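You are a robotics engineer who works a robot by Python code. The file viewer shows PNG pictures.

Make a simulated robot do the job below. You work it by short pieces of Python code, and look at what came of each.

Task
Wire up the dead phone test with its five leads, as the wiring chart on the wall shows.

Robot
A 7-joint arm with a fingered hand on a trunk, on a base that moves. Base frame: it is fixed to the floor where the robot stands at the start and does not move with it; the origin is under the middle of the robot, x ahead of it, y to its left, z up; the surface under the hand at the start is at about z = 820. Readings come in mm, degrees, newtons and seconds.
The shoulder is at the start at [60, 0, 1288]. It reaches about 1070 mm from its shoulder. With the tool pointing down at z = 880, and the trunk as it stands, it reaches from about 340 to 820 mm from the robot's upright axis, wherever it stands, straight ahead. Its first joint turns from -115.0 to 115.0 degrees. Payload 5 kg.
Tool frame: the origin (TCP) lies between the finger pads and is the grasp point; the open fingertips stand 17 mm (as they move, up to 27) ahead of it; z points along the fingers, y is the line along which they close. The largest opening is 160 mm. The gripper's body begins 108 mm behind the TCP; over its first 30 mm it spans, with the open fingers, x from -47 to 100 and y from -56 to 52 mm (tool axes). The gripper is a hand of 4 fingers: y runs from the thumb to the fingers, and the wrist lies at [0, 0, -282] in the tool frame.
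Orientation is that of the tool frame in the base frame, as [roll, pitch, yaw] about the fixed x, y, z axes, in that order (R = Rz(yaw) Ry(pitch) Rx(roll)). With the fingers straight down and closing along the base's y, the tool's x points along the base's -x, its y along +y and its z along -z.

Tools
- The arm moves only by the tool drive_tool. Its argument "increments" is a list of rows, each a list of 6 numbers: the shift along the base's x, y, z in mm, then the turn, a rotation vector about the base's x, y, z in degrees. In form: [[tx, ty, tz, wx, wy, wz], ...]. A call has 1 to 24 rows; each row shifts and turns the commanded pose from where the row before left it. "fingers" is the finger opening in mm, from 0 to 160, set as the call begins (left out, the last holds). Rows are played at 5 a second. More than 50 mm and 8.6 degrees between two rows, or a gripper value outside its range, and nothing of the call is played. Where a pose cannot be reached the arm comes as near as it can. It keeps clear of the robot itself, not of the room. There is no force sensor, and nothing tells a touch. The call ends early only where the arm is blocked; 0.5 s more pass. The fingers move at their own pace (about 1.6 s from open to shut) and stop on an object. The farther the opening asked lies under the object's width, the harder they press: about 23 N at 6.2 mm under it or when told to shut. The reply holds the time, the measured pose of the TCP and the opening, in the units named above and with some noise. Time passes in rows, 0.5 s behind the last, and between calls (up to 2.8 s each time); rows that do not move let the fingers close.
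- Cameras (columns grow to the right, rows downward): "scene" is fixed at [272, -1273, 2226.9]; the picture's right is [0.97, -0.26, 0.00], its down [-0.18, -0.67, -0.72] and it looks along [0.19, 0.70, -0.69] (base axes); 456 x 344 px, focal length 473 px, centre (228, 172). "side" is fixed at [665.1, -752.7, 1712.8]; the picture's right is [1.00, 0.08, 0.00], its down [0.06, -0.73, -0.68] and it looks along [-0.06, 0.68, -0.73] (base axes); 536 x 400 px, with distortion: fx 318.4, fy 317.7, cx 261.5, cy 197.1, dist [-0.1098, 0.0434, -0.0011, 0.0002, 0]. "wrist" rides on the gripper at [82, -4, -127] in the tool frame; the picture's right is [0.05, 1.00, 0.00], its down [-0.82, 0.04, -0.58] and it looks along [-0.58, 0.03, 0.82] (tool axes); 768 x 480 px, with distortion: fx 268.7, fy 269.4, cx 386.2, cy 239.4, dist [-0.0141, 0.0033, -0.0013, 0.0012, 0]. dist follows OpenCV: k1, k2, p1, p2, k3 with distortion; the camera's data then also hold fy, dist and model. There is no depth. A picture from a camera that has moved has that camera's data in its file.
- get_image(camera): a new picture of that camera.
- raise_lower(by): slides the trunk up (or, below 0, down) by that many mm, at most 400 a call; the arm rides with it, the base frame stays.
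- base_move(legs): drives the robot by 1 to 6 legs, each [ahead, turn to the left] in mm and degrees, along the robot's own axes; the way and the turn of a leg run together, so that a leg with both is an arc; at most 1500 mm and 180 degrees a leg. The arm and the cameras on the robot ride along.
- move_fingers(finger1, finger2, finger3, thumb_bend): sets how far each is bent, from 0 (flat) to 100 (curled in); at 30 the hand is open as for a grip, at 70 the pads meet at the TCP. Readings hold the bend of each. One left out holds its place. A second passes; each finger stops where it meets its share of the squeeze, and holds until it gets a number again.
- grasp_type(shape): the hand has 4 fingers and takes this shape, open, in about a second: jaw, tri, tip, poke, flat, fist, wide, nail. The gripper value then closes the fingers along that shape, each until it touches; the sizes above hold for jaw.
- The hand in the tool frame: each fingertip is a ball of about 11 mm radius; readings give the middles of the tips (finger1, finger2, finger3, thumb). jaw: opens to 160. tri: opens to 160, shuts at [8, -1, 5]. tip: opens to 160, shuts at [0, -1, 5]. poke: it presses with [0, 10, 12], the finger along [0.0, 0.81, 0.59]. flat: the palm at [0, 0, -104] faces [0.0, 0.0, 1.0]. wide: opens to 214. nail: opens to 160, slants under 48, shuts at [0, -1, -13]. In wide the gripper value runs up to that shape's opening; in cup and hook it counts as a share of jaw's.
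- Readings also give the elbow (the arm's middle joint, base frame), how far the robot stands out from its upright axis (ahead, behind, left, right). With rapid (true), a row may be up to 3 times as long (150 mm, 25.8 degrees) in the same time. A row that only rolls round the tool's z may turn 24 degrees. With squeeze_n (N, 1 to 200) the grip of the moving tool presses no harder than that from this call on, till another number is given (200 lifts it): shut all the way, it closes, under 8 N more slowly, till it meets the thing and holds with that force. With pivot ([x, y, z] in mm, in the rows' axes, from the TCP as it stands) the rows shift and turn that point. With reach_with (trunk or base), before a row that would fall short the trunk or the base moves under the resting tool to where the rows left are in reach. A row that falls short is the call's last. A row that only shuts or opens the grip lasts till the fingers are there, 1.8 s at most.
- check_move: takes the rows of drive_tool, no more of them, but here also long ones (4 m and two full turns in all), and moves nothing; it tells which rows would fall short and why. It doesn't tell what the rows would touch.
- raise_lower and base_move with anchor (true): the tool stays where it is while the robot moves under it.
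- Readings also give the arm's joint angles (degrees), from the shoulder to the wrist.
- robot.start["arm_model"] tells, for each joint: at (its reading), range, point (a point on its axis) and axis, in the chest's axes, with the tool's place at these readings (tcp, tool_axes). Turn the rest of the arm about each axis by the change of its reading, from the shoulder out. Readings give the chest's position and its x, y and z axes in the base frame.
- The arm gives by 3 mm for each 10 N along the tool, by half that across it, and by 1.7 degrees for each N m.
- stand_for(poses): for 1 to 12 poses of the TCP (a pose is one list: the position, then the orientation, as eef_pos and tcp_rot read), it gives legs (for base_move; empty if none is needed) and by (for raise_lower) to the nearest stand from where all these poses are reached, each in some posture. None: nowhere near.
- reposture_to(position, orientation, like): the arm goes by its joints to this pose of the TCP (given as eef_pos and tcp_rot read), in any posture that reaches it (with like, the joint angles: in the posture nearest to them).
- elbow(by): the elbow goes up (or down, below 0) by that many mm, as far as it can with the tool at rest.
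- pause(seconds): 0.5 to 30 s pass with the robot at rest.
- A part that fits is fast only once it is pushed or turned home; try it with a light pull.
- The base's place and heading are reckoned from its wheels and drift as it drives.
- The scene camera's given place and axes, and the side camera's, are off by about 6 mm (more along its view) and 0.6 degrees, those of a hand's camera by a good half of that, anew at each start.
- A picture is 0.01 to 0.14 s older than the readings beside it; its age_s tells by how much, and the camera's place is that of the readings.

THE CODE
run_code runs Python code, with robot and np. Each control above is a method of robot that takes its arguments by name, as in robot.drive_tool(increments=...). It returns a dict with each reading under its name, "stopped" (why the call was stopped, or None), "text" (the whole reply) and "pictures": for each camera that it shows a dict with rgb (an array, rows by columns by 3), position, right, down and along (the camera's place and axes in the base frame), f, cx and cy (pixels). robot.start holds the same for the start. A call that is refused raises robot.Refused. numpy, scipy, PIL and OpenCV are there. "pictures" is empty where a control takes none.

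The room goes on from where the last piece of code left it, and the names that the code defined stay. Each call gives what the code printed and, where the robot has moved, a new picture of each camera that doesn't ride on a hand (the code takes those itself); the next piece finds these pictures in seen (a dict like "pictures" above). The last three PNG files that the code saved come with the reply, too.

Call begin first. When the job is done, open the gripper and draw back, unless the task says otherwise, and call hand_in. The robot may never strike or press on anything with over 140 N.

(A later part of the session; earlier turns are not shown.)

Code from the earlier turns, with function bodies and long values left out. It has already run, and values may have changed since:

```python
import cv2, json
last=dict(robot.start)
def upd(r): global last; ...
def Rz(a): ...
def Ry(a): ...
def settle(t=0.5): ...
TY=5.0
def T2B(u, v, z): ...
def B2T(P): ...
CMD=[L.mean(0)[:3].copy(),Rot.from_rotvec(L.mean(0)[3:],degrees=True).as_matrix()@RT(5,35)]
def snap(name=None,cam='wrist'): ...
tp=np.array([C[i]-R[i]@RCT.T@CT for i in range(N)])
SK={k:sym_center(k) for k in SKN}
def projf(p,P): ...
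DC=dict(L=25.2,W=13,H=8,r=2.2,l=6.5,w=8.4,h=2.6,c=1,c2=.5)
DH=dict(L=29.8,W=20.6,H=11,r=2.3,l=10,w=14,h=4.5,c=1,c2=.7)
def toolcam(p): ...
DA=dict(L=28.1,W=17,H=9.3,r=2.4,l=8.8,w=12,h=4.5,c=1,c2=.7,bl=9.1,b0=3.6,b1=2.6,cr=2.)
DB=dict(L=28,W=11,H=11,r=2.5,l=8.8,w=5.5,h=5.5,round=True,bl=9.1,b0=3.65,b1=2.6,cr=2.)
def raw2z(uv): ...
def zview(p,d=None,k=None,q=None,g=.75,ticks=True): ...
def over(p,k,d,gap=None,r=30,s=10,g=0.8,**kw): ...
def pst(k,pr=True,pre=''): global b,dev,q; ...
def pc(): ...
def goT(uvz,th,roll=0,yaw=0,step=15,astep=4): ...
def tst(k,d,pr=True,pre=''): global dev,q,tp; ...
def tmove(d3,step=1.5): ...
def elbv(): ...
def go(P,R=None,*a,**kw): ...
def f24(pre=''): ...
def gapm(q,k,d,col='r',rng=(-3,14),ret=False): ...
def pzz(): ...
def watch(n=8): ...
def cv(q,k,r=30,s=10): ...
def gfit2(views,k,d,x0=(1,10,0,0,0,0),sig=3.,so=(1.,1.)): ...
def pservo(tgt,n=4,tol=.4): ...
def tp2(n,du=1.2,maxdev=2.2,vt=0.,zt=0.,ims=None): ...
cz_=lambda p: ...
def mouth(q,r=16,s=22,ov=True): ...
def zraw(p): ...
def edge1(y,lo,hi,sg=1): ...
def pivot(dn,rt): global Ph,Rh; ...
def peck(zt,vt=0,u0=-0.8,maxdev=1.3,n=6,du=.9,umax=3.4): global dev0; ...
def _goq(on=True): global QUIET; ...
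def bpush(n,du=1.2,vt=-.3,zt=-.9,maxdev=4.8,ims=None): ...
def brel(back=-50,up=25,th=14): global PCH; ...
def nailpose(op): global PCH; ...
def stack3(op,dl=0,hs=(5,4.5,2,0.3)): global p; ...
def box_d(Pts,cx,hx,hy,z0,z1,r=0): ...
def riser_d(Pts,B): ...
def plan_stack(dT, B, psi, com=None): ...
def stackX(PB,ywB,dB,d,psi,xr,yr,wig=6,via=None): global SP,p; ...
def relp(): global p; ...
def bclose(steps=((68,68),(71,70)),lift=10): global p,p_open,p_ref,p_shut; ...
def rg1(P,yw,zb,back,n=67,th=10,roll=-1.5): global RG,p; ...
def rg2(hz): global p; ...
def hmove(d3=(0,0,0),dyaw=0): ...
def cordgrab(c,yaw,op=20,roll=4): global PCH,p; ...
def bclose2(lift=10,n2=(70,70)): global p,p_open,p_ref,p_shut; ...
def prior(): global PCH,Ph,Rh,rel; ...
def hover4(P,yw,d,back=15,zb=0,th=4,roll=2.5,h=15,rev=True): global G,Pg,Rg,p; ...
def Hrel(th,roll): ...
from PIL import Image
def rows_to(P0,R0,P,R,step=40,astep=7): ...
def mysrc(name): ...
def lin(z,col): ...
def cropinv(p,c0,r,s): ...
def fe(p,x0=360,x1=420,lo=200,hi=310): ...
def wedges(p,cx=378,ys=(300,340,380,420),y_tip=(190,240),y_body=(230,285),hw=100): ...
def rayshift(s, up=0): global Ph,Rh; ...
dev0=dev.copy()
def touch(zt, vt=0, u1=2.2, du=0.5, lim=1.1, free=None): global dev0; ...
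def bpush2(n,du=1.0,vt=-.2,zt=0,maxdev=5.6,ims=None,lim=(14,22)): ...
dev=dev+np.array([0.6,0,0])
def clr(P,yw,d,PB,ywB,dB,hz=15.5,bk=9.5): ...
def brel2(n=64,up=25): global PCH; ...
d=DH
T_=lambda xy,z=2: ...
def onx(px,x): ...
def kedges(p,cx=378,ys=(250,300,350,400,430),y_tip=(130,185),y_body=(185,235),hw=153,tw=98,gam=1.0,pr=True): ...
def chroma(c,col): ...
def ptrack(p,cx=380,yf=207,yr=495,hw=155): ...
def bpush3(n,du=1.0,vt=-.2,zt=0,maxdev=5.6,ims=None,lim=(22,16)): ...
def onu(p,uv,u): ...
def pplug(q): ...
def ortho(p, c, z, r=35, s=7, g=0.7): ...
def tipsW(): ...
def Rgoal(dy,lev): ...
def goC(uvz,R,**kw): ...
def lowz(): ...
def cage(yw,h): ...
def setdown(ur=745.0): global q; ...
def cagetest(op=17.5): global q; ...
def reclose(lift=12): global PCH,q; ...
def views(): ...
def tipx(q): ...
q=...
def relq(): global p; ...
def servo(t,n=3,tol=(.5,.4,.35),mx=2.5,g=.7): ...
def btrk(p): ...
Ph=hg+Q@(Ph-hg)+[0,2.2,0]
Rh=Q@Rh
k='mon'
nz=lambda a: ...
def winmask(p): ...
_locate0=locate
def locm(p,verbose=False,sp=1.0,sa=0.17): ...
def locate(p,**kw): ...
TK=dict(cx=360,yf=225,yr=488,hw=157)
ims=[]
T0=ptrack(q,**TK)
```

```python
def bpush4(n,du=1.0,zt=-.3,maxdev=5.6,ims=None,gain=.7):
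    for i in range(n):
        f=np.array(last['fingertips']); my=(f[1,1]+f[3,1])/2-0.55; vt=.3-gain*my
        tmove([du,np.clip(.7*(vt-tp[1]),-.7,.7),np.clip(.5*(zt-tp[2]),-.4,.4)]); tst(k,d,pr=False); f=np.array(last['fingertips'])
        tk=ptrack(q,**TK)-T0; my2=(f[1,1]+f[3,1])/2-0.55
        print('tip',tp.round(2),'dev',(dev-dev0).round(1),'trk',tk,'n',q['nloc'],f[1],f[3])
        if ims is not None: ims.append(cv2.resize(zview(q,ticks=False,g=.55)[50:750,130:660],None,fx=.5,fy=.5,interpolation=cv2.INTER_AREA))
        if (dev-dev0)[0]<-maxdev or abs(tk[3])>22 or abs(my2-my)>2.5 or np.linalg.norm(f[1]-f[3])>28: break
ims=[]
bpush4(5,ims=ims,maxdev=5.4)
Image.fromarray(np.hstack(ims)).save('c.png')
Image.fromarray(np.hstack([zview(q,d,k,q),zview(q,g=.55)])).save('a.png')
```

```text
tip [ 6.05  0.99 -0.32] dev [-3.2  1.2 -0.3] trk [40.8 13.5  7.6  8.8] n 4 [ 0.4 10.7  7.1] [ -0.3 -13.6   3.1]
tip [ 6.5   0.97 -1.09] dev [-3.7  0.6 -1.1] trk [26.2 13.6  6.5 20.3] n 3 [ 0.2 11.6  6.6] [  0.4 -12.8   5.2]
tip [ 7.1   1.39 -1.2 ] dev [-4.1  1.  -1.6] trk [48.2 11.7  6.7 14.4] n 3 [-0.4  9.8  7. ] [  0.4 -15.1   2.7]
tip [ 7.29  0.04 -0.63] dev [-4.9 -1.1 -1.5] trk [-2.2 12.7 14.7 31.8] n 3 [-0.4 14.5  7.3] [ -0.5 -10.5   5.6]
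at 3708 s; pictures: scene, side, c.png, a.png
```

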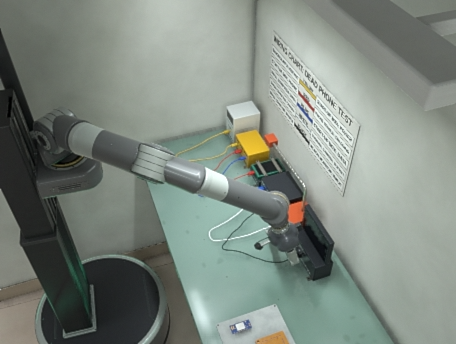

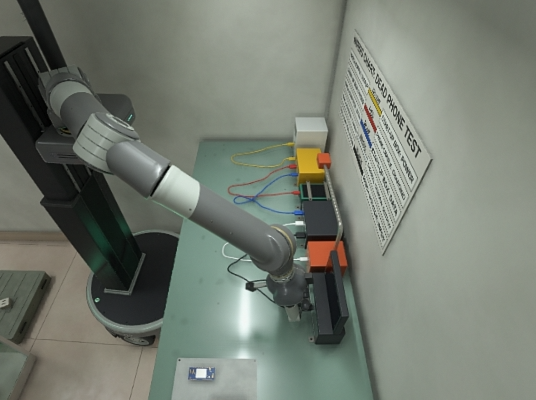

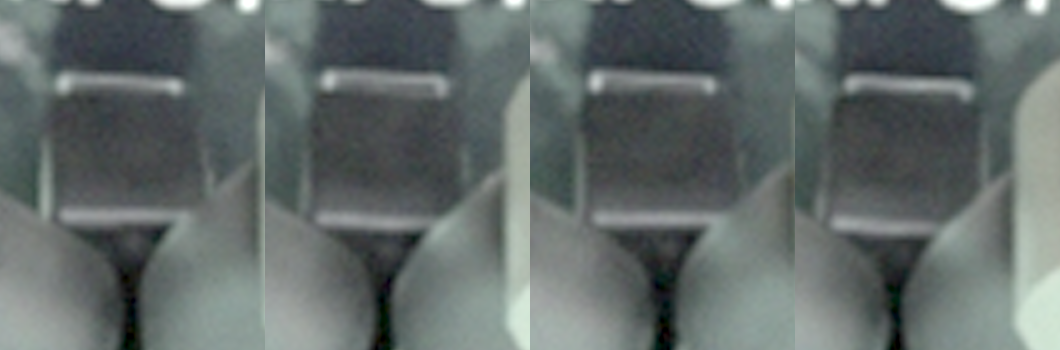

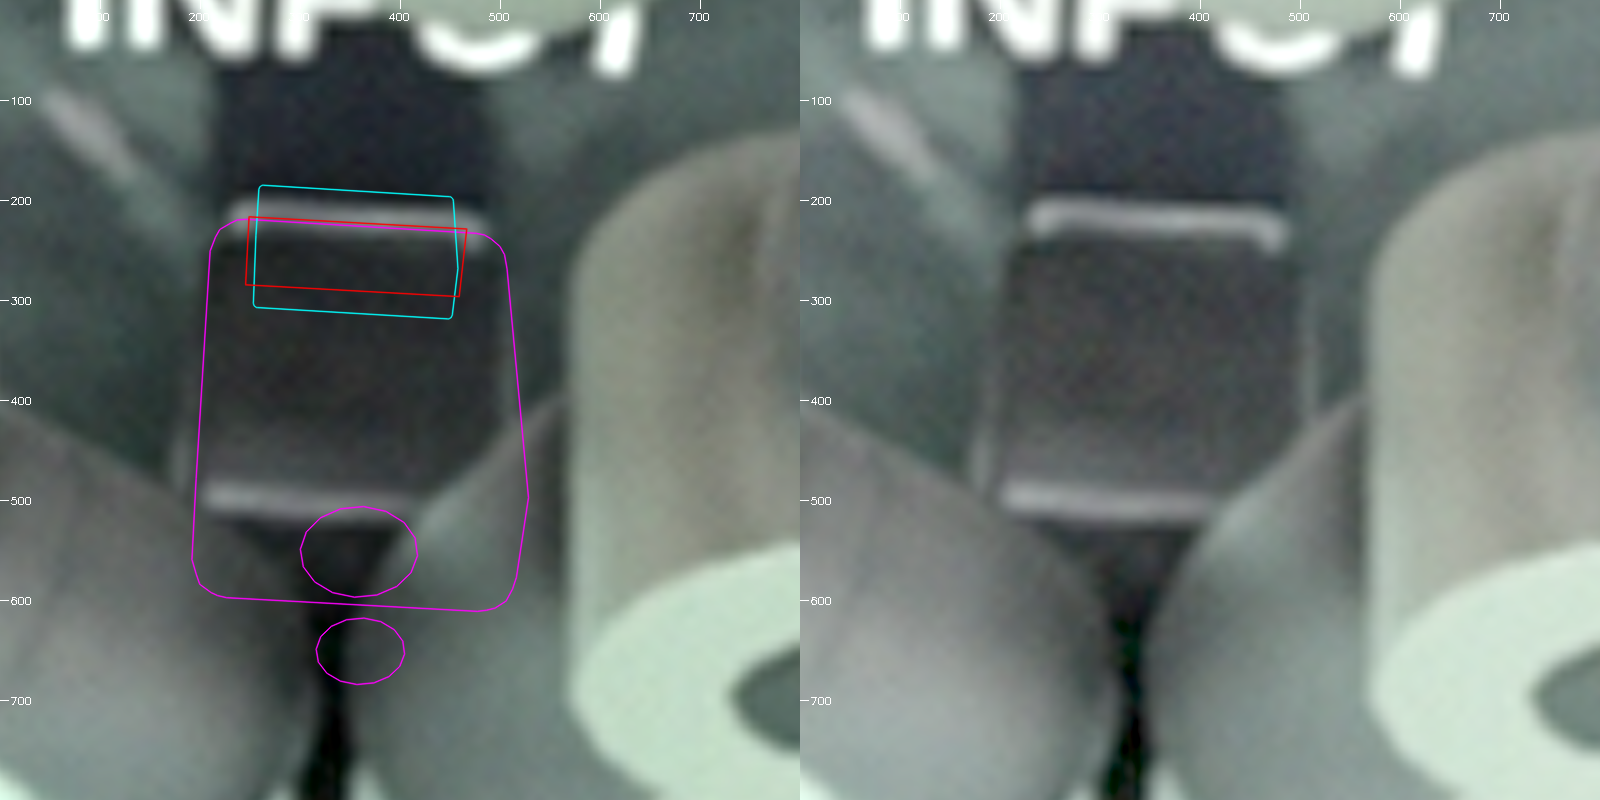

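```python
qL=q
tmove([-2.5,0.3,0]); tst(k,d); f24(); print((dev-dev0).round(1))
print(mysrc('sockpose')[-1][1]); print(mysrc('parts')[-1][1]); print(mysrc('raw2z')[-1][1])
def edges_world(p,gap,pitch,yaw=0):
    R=Rz(TY)@Rz(yaw)@Ry(pitch); P=T2B(*SK[k])+R@np.array([-gap,0,0])
    pts=np.array([[0,0,d['H']/2],[-d['L'],0,d['H']/2]])@R.T+P
    return raw2z(projf(p,pts))
for nm,p in (('loaded',qL),('now',q)):
    print(nm,ptrack(p,**TK))
    for g_ in (2,4,6):
        print(g_,[edges_world(p,g_,pt)[:,1].round(0).tolist() for pt in (-6,-3,0,3,6)])
pt=toolcam(q); print('model in hand',raw2z(projf(pt,np.array([[0,0,d['H']],[-d['L'],0,d['H']]])@Rh.T+Ph)))
Image.fromarray(np.hstack([zview(qL,g=.55),zview(q,g=.55)])).save('a.png')
```

```text
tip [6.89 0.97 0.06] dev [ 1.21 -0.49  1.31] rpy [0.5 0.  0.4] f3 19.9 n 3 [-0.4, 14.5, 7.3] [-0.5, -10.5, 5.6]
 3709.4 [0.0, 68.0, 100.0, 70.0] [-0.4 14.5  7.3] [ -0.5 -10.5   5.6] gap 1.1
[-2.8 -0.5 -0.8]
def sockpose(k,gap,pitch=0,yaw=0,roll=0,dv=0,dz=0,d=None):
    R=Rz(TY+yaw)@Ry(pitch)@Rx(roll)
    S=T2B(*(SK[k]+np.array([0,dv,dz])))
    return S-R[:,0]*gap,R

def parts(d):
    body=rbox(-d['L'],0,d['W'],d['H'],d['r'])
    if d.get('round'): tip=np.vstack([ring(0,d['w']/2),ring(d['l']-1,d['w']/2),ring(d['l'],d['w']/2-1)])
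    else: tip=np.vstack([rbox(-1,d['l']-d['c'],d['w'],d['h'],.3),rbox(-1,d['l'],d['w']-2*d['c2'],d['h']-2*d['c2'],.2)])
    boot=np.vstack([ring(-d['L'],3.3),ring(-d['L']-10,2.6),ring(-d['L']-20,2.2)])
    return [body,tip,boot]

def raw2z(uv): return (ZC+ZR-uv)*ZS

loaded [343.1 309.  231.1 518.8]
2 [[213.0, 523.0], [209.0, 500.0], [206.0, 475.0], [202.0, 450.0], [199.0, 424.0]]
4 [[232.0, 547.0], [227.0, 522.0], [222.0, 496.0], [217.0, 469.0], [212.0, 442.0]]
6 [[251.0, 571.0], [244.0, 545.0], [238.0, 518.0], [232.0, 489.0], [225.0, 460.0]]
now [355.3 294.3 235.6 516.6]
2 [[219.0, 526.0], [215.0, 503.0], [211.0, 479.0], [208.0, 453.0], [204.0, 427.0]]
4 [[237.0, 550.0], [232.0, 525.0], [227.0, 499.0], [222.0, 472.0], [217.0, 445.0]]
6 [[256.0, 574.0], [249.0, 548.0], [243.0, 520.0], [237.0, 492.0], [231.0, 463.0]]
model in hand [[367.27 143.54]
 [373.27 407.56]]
at 3709 s; pictures: scene, side, a.png
```

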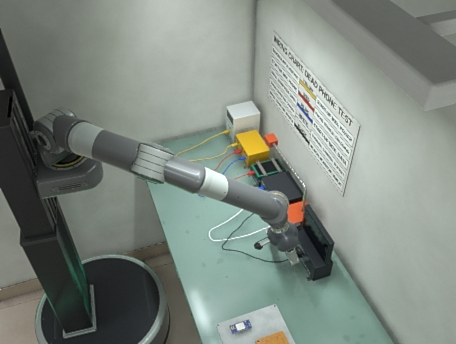

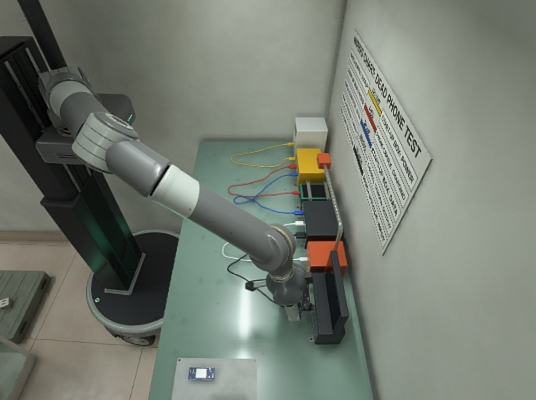

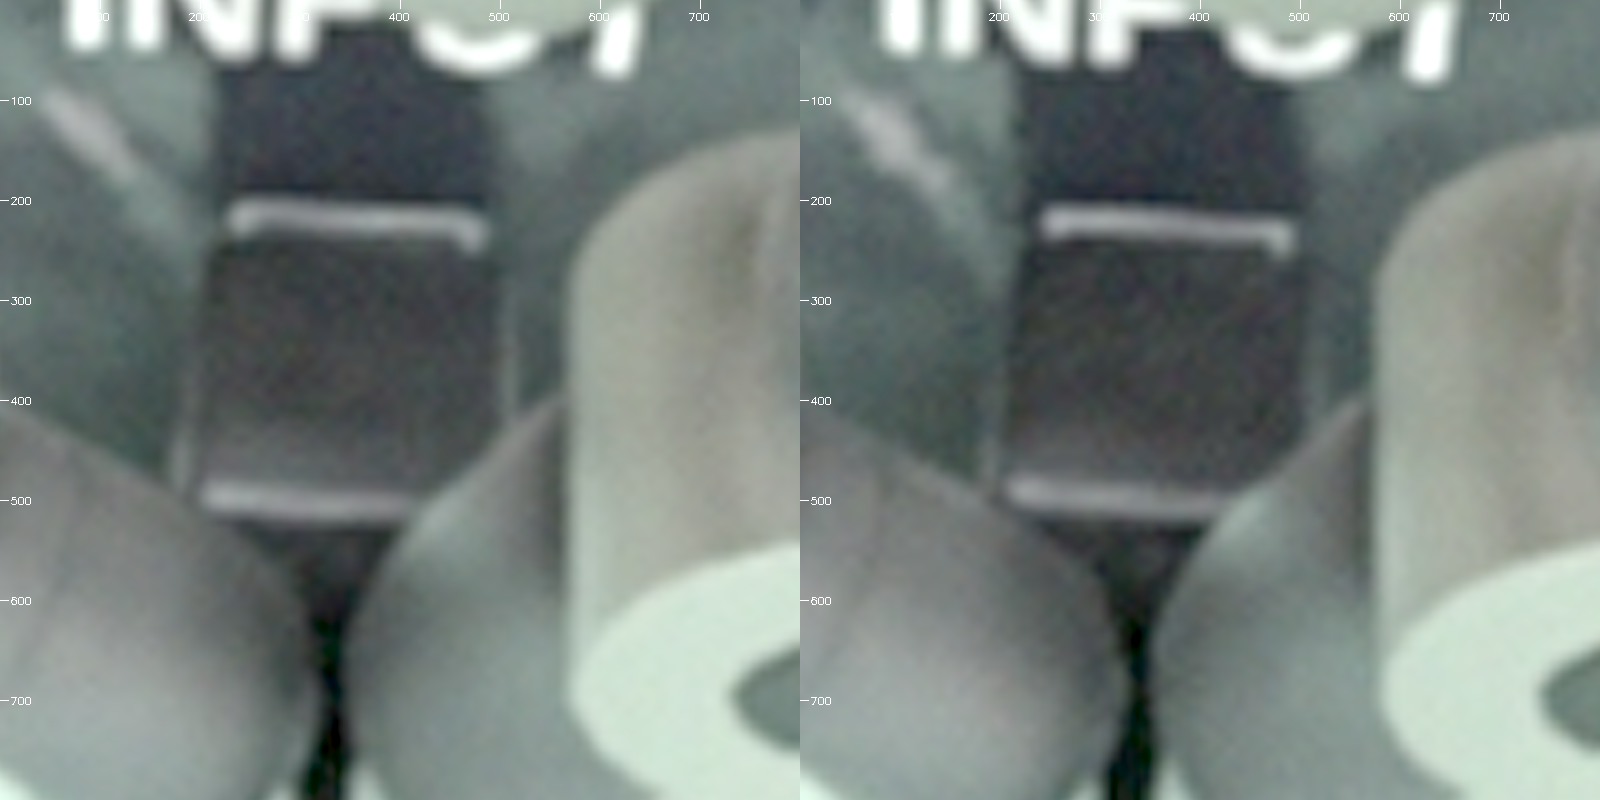

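```python
tmove([0,-.9,.7]); tst(k,d); print((dev-dev0).round(1),ptrack(q,**TK))
ims=[zview(q,g=.55)[0:750,130:660]]
tmove([4,0,.2],step=2); tst(k,d); print((dev-dev0).round(1),ptrack(q,**TK)); f24()
ims.append(zview(q,g=.55)[0:750,130:660])
for g_ in (0,2,4):
    print(g_,[edges_world(q,g_,pt)[:,1].round(0).tolist() for pt in (-6,-3,0,3,6)])
Image.fromarray(np.hstack(ims)).save('a.png')
```

```text
tip [6.98 0.68 0.42] dev [1.31 0.13 0.97] rpy [0.5 0.  0.4] f3 20.0 n 4 [-0.4, 14.5, 7.3] [-0.5, -10.5, 5.6]
[-2.7  0.2 -1.1] [351.9 315.1 241.9 518.2]
 tip [ 9.31 -0.12  0.8 ] dev [-0.37 -0.68  1.15] rpy [0.6 0.2 0.4] f3 18.1 n 5 [-0.4, 14.5, 7.3] [-0.5, -10.5, 5.6]
[-4.4 -0.6 -0.9] [340.8 299.7 261.2 519.1]
 3711.5 [0.0, 68.0, 100.0, 70.0] [-0.4 14.5  7.3] [ -0.5 -10.5   5.6] gap 1.1
0 [[228.0, 538.0], [225.0, 516.0], [223.0, 493.0], [221.0, 470.0], [219.0, 445.0]]
2 [[247.0, 562.0], [243.0, 538.0], [239.0, 514.0], [236.0, 489.0], [232.0, 463.0]]
4 [[265.0, 586.0], [260.0, 561.0], [255.0, 536.0], [250.0, 509.0], [246.0, 481.0]]
at 3712 s; pictures: scene, side, a.png
```

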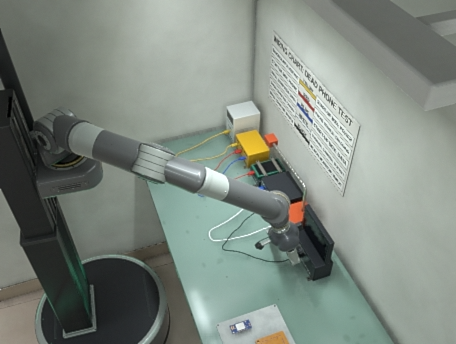

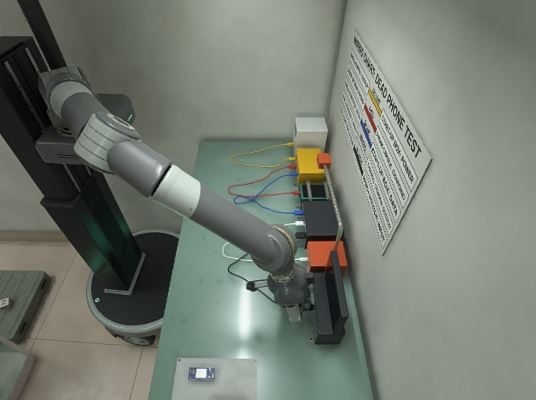

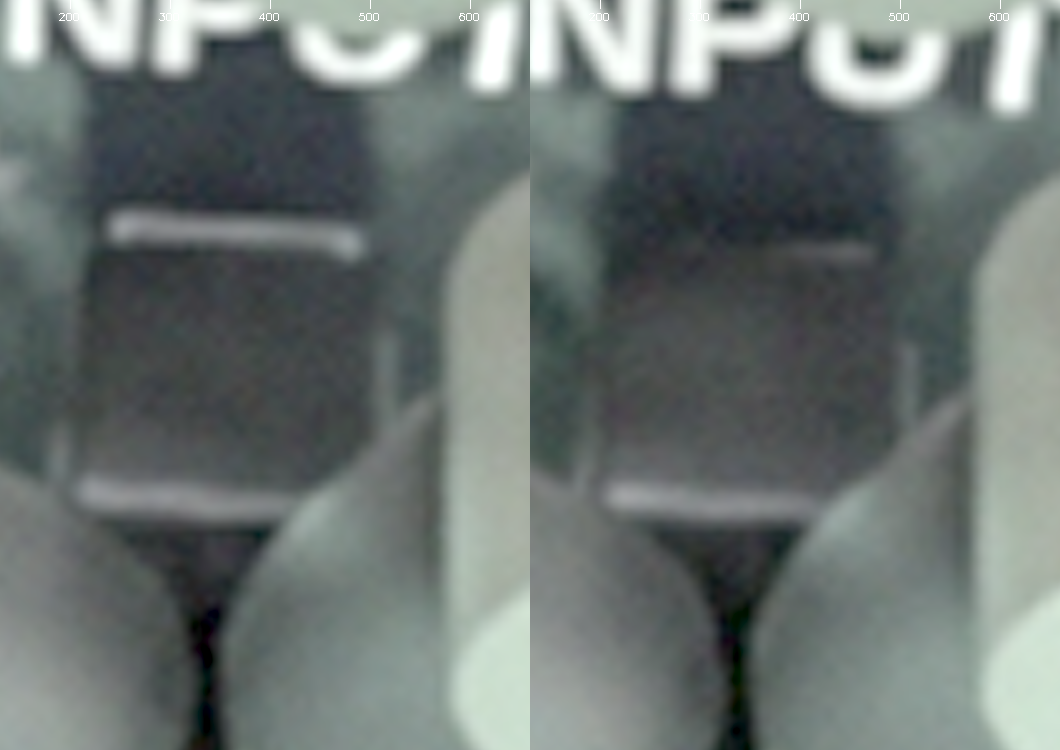

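```python
ims=[]
for du in (2.4,1.4,.9):
    tmove([du,0,0],step=2); tst(k,d); print((dev-dev0).round(1),ptrack(q,**TK)); f24()
    ims.append(zview(q,g=.55)[0:750,130:660])
    print([ (g_,edges_world(q,g_,0)[:,1].round(0).tolist()) for g_ in (0,1,2)])
    if (dev-dev0)[0]<-6.4 or abs(ptrack(q,**TK)[3]-519)>18: break
Image.fromarray(np.hstack(ims)).save('a.png')
```

```text
tip [11.37 -0.44  0.71] dev [-0.71 -0.99  1.06] rpy [0.6 0.2 0.5] f3 16.3 n 5 [-0.4, 14.5, 7.3] [-0.5, -10.5, 5.6]
[-4.7 -1.  -1. ] [343.8 303.9 204.2 519.1]
 3712.8 [0.0, 68.0, 100.0, 70.0] [-0.4 14.5  7.3] [ -0.5 -10.5   5.6] gap 1.1
[(0, [238.0, 514.0]), (1, [246.0, 524.0]), (2, [255.0, 535.0])]
 tip [12.24  3.31 -0.35] dev [-1.24  2.75  0.  ] rpy [0.9 0.5 0.6] f3 14.9 n 5 [0.3, 10.3, 7.5] [0.2, -17.9, 3.1]
[-5.3  2.8 -2.1] [399.2 318.2 189.6 514.8]
 3714.0 [0.0, 70.0, 100.0, 67.0] [ 0.3 10.3  7.5] [  0.2 -17.9   3.1] gap 4.5
[(0, [236.0, 515.0]), (1, [244.0, 526.0]), (2, [252.0, 536.0])]
 tip [11.77 -0.37  0.18] dev [-2.6  -0.92  0.54] rpy [0.5 0.2 0.3] f3 15.7 n 4 [0.3, 14.6, 7.3] [-0.5, -12.2, 5.5]
[-6.6 -0.9 -1.5] [350.9 327.7 190.9 518.7]
 3715.1 [0.0, 68.0, 100.0, 70.0] [ 0.3 14.6  7.3] [ -0.5 -12.2   5.5] gap 2.9
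[(0, [235.0, 512.0]), (1, [243.0, 522.0]), (2, [252.0, 533.0])]
at 3715 s; pictures: scene, side, a.png
```

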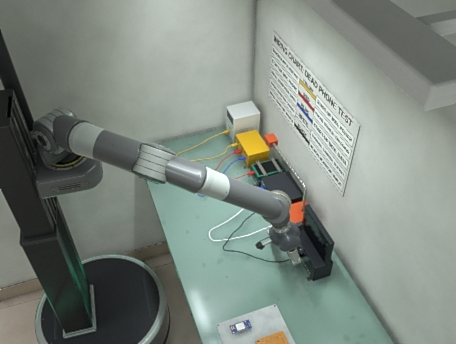

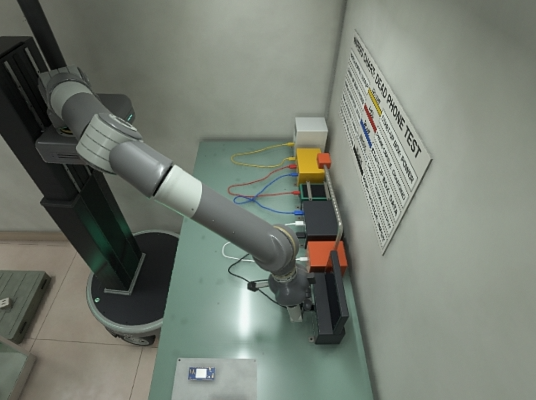

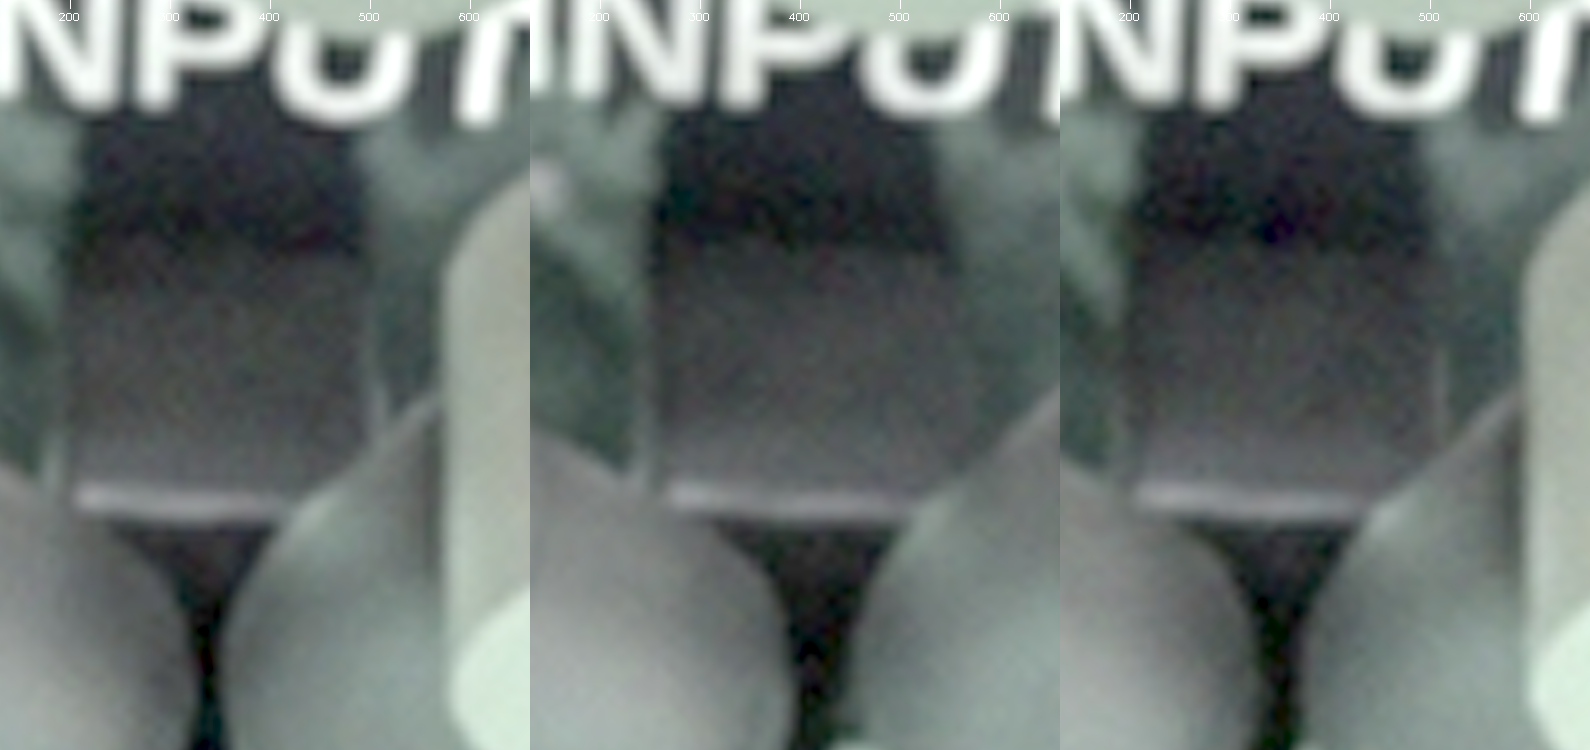

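```python
tmove([-5.4,0,0],step=2); tst(k,d); print((dev-dev0).round(1)); f24()
upd(robot.move_fingers(finger2=63,thumb_bend=63)); f24()
tst(k,d); qa=q
go(CMD[0]+T2B(-4,0,0),CMD[1],step=2)
go(CMD[0]+T2B(0,0,25),CMD[1],step=6); settle(); PCH=pc()
locate=_locate0
pst(k)
Image.fromarray(np.hstack([over(q,k,d,0,r=35,s=10,g=.55),over(q,k,d,None,r=35,s=10,g=.55)])).save('a.png')
views()
```

```text
tip [11.36  2.86  0.58] dev [2.38 2.3  0.94] rpy [0.7 0.  0.6] f3 16.3 n 5 [-0.9, 11.1, 7.9] [-0.2, -15.1, 2.8]
[-1.6  2.3 -1.1]
 3716.4 [0.0, 70.0, 100.0, 67.0] [-0.9 11.1  7.9] [ -0.2 -15.1   2.8] gap 2.7
 3717.6 [0.0, 62.0, 100.0, 63.0] [ 0.4 26.4  7. ] [  0.  -26.3   3.5] gap 28.8
 tip [12.98  1.5   1.54] dev [4.   0.94 1.9 ] rpy [ 0.5 -0.1  0.5] f3 15.7 n 5 [0.4, 26.4, 7.0] [0.0, -26.3, 3.5]
 pinch [-42.16  -0.    25.81] dev-free [0.67 0.18 0.94] n 6 [-0.2, 25.4, 5.8] [0.7, -27.2, 3.7]
at 3720 s; pictures: scene, side, a.png, b.png
```

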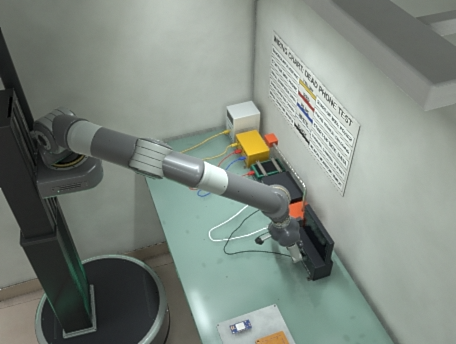

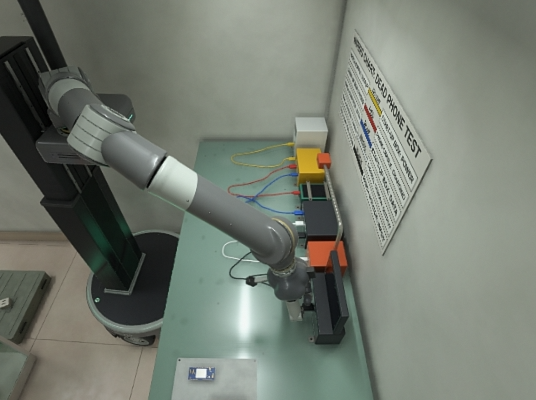

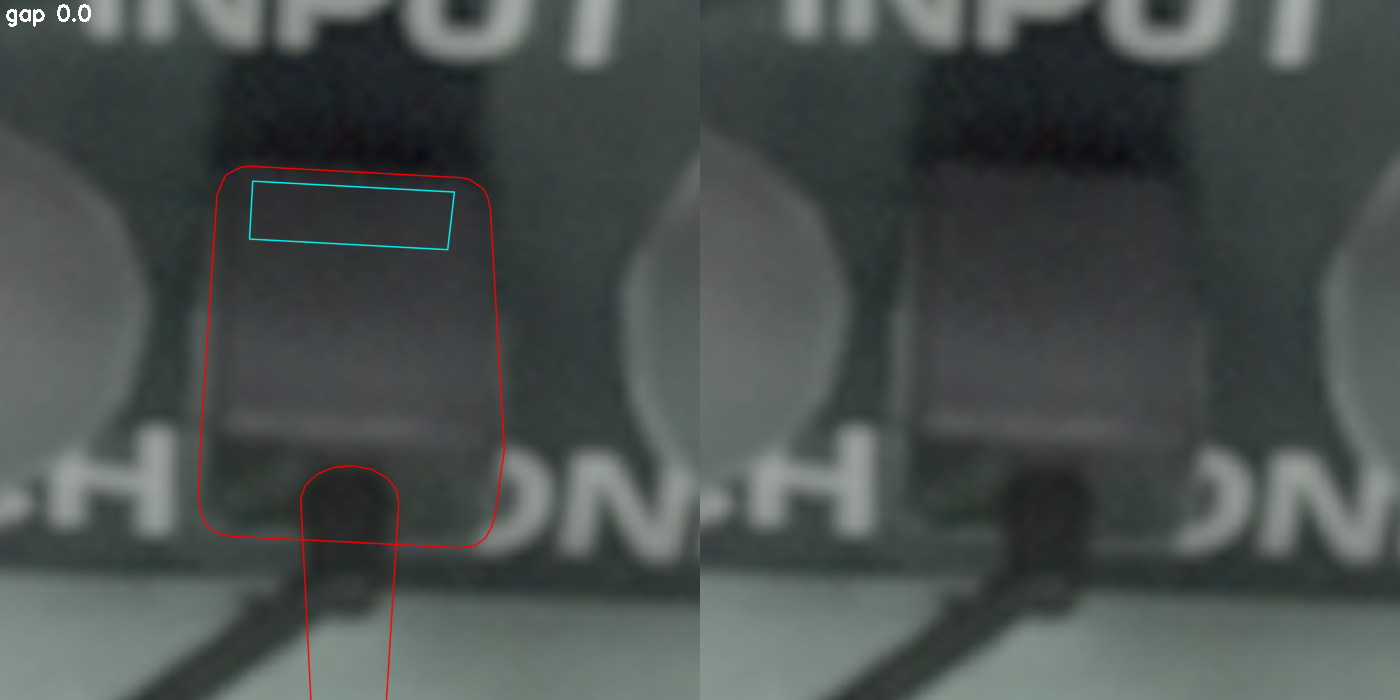

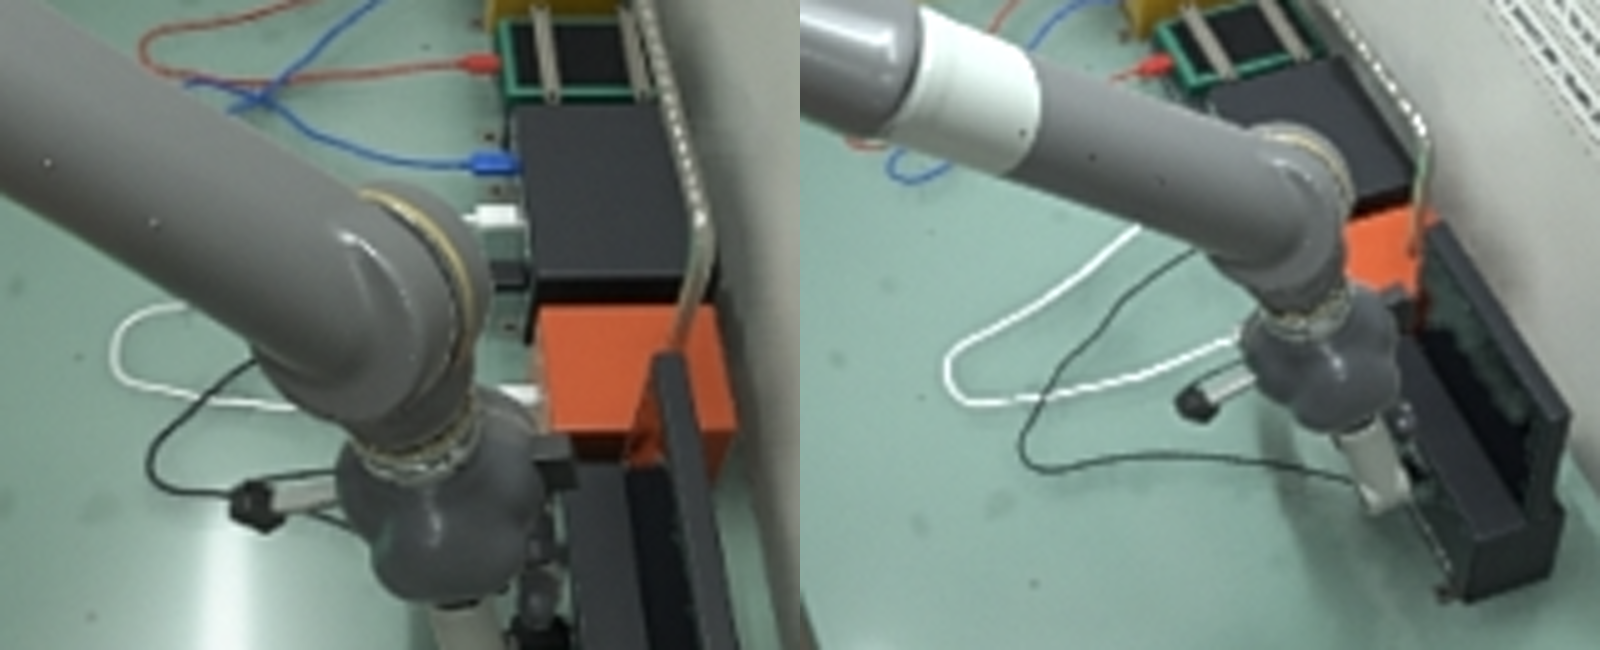

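```python
go(CMD[0]+T2B(-5,0,35),CMD[1],step=10); settle(); PCH=pc()
goT((705,SK['mon'][1],938),0,0,0); settle(); pst(k)
Image.fromarray(np.hstack([over(q,k,d,0,r=35,s=10,g=.55),over(q,k,d,None,r=35,s=10,g=.55)])).save('a.png')
Image.fromarray(q['rgb'][::-1,::-1]).resize((1536,960),Image.BICUBIC).save('c.png')
print(B2T(q['position']))
```

```text
go err [4.84 3.16 3.05] [0.38 0.24 0.5 ]
 pinch [-36.48   3.    74.44] dev-free [-0.33  2.67  1.91] n 6 [-0.2, 25.4, 5.8] [0.7, -27.2, 3.7]
[ 627.72 -437.13 1073.  ]
at 3724 s; pictures: scene, side, a.png, c.png
```

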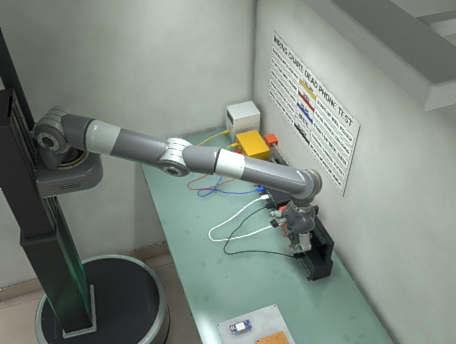

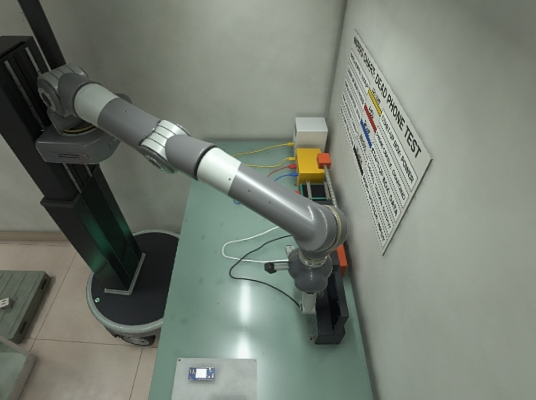

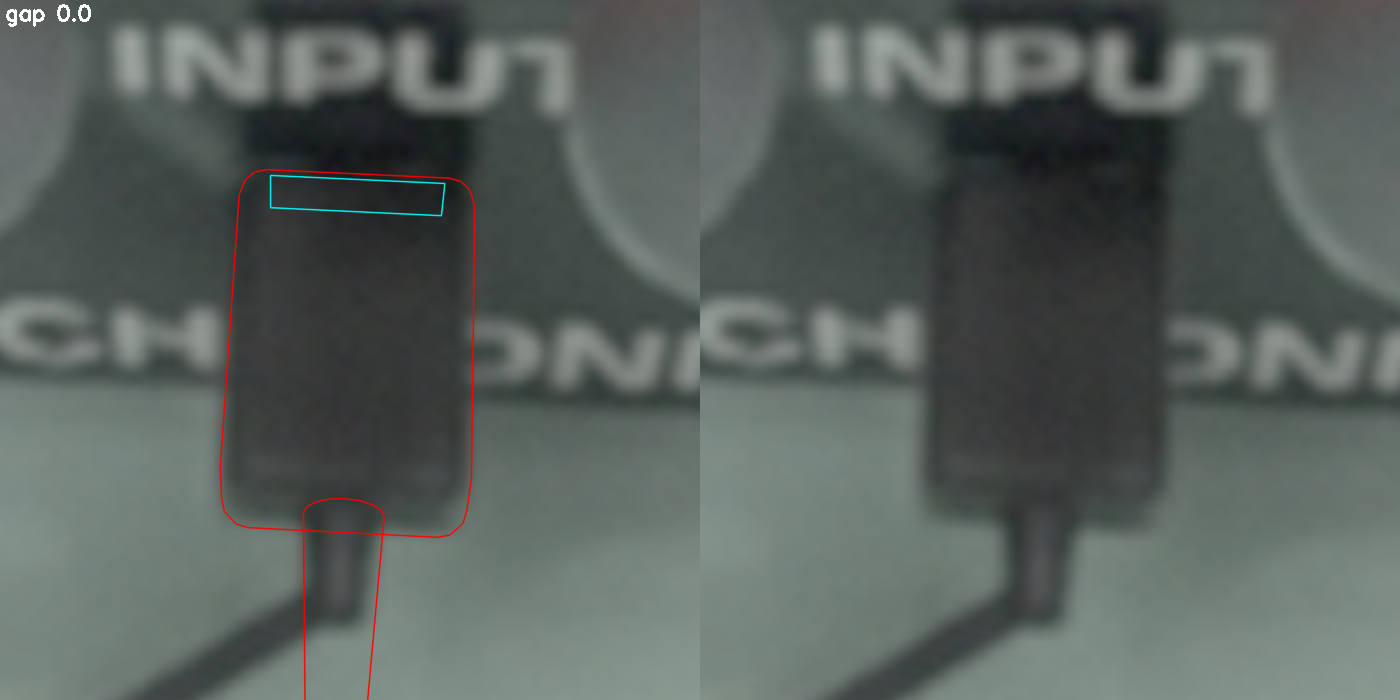

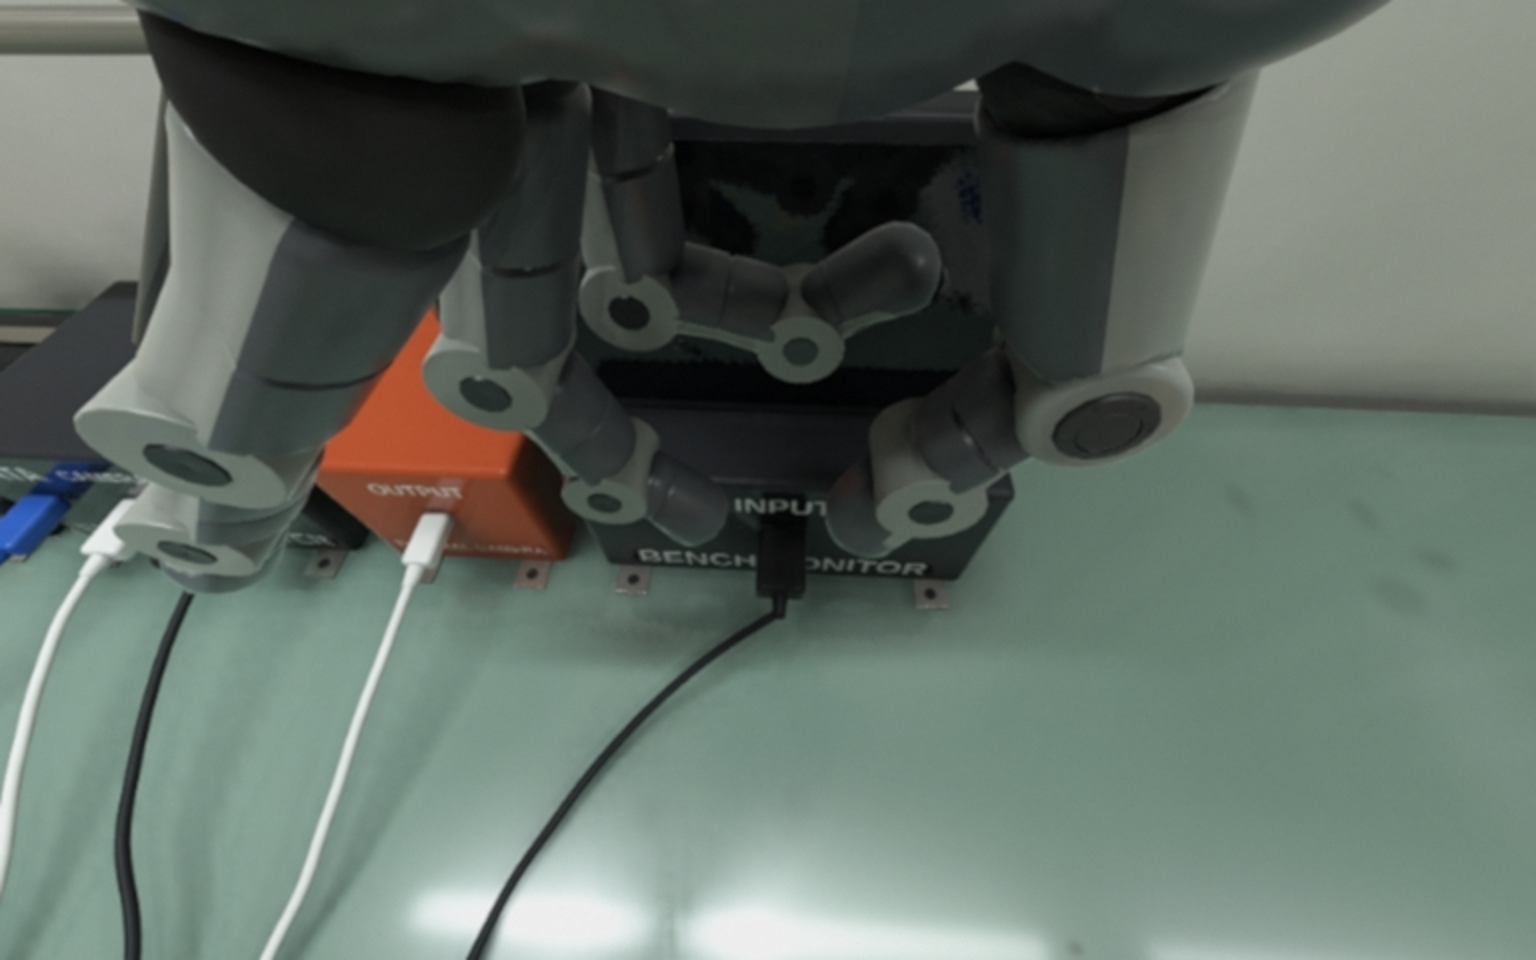

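```python
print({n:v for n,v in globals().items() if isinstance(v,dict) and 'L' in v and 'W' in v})
print(last['fingertips'],last['elbow'],last['bend'])
print(mysrc('go')[-1][1]); print(mysrc('chroma')[-1][1]); print(mysrc('views')[-1][1])
```

```text
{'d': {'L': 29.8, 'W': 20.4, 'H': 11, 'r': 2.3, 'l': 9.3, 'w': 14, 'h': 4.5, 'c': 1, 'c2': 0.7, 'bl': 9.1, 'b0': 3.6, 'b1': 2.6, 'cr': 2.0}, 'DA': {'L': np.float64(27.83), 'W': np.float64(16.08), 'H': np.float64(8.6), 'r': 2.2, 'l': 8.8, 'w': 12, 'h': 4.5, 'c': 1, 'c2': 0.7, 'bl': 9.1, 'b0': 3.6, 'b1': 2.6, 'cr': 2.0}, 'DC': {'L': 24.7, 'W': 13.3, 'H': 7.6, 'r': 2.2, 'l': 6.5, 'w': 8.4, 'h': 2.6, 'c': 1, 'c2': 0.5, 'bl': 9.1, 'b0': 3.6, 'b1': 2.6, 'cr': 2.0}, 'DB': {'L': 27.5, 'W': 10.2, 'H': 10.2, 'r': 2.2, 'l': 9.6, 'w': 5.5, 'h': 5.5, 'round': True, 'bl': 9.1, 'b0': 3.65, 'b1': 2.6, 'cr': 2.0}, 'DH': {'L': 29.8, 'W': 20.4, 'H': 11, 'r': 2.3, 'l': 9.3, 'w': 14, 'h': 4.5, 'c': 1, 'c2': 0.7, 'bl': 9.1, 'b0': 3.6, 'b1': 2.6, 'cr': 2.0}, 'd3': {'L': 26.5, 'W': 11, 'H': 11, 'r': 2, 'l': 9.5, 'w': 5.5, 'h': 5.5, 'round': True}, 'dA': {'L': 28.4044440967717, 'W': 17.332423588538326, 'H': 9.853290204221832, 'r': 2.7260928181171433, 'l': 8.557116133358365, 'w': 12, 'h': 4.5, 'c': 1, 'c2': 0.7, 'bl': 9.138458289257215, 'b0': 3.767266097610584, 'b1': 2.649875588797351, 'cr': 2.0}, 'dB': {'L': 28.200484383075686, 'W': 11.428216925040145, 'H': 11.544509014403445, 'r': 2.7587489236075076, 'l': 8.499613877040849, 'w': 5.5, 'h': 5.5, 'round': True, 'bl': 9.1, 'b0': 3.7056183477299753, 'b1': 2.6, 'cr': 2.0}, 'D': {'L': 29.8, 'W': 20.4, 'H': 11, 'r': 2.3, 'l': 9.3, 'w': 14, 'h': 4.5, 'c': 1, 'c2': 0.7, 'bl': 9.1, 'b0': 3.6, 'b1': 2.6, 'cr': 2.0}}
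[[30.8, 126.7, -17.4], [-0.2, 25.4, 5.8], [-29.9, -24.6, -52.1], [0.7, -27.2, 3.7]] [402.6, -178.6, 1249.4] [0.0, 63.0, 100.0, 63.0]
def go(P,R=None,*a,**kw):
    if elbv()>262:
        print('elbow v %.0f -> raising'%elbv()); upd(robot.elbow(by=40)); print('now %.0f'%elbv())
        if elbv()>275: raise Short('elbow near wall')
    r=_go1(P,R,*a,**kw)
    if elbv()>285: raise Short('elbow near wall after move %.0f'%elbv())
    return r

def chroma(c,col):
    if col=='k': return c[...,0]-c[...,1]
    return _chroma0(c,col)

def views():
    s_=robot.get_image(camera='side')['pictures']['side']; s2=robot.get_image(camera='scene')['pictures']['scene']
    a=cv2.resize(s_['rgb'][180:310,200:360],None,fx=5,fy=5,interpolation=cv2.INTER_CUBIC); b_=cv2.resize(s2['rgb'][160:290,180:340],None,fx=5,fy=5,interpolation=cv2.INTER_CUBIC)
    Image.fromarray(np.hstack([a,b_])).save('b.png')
at 3724 s; pictures: none, as the robot has not moved
```

```python
goT((680,SK['mon'][1]+20,955),0,0,0); settle()
upd(robot.grasp_type(shape='jaw')); print(last['fingertips'])
PCH=np.array([0,0,5.])
TYP=dict(sup=(DB,'y'),pow=(DB,'y'),pho=(DA,'r'),bdat=(DC,'b'),cra=(DC,'r'),cdat=(DA,'b'),cam=(DA,'w'),scr=(DH,'k'),thm=(DC,'w'),mon=(DH,'k'))
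FIN={}
def insp(kk,v=None,z=945,u=680):
    global q
    goT((u,SK[kk][1] if v is None else v,z),0,0,0); settle()
    q=locate(snap()); FIN[kk]=q
    dd,c=TYP[kk]
    print(kk,'n',q['nloc'],'gap',gapm(q,kk,dd,c) if c!='k' else None,'elbow v %.0f'%elbv())
    return np.vstack([over(q,kk,dd,0,r=26,s=6,g=.6 if c=='k' else .9),over(q,kk,dd,None,r=26,s=6,g=.6 if c=='k' else .9)])
ims=[insp(kk) for kk in ('mon','thm','scr','cam','cdat')]
Image.fromarray(np.hstack(ims)).save('a.png')
Image.fromarray(FIN['cam']['rgb'][::-1,::-1]).resize((1536,960),Image.BICUBIC).save('c.png')
```

```text
[[29.4, 91.6, 5.5], [0.4, 86.0, 8.6], [-30.1, 84.4, 8.7], [-0.2, -89.5, 6.6]]
mon n 6 gap None elbow v -252
thm n 8 gap 0.54 elbow v -211
scr n 14 gap None elbow v -174
cam n 9 gap 0.14 elbow v -154
cdat n 9 gap -2.2 elbow v -131
at 3737 s; pictures: scene, side, a.png, c.png
```

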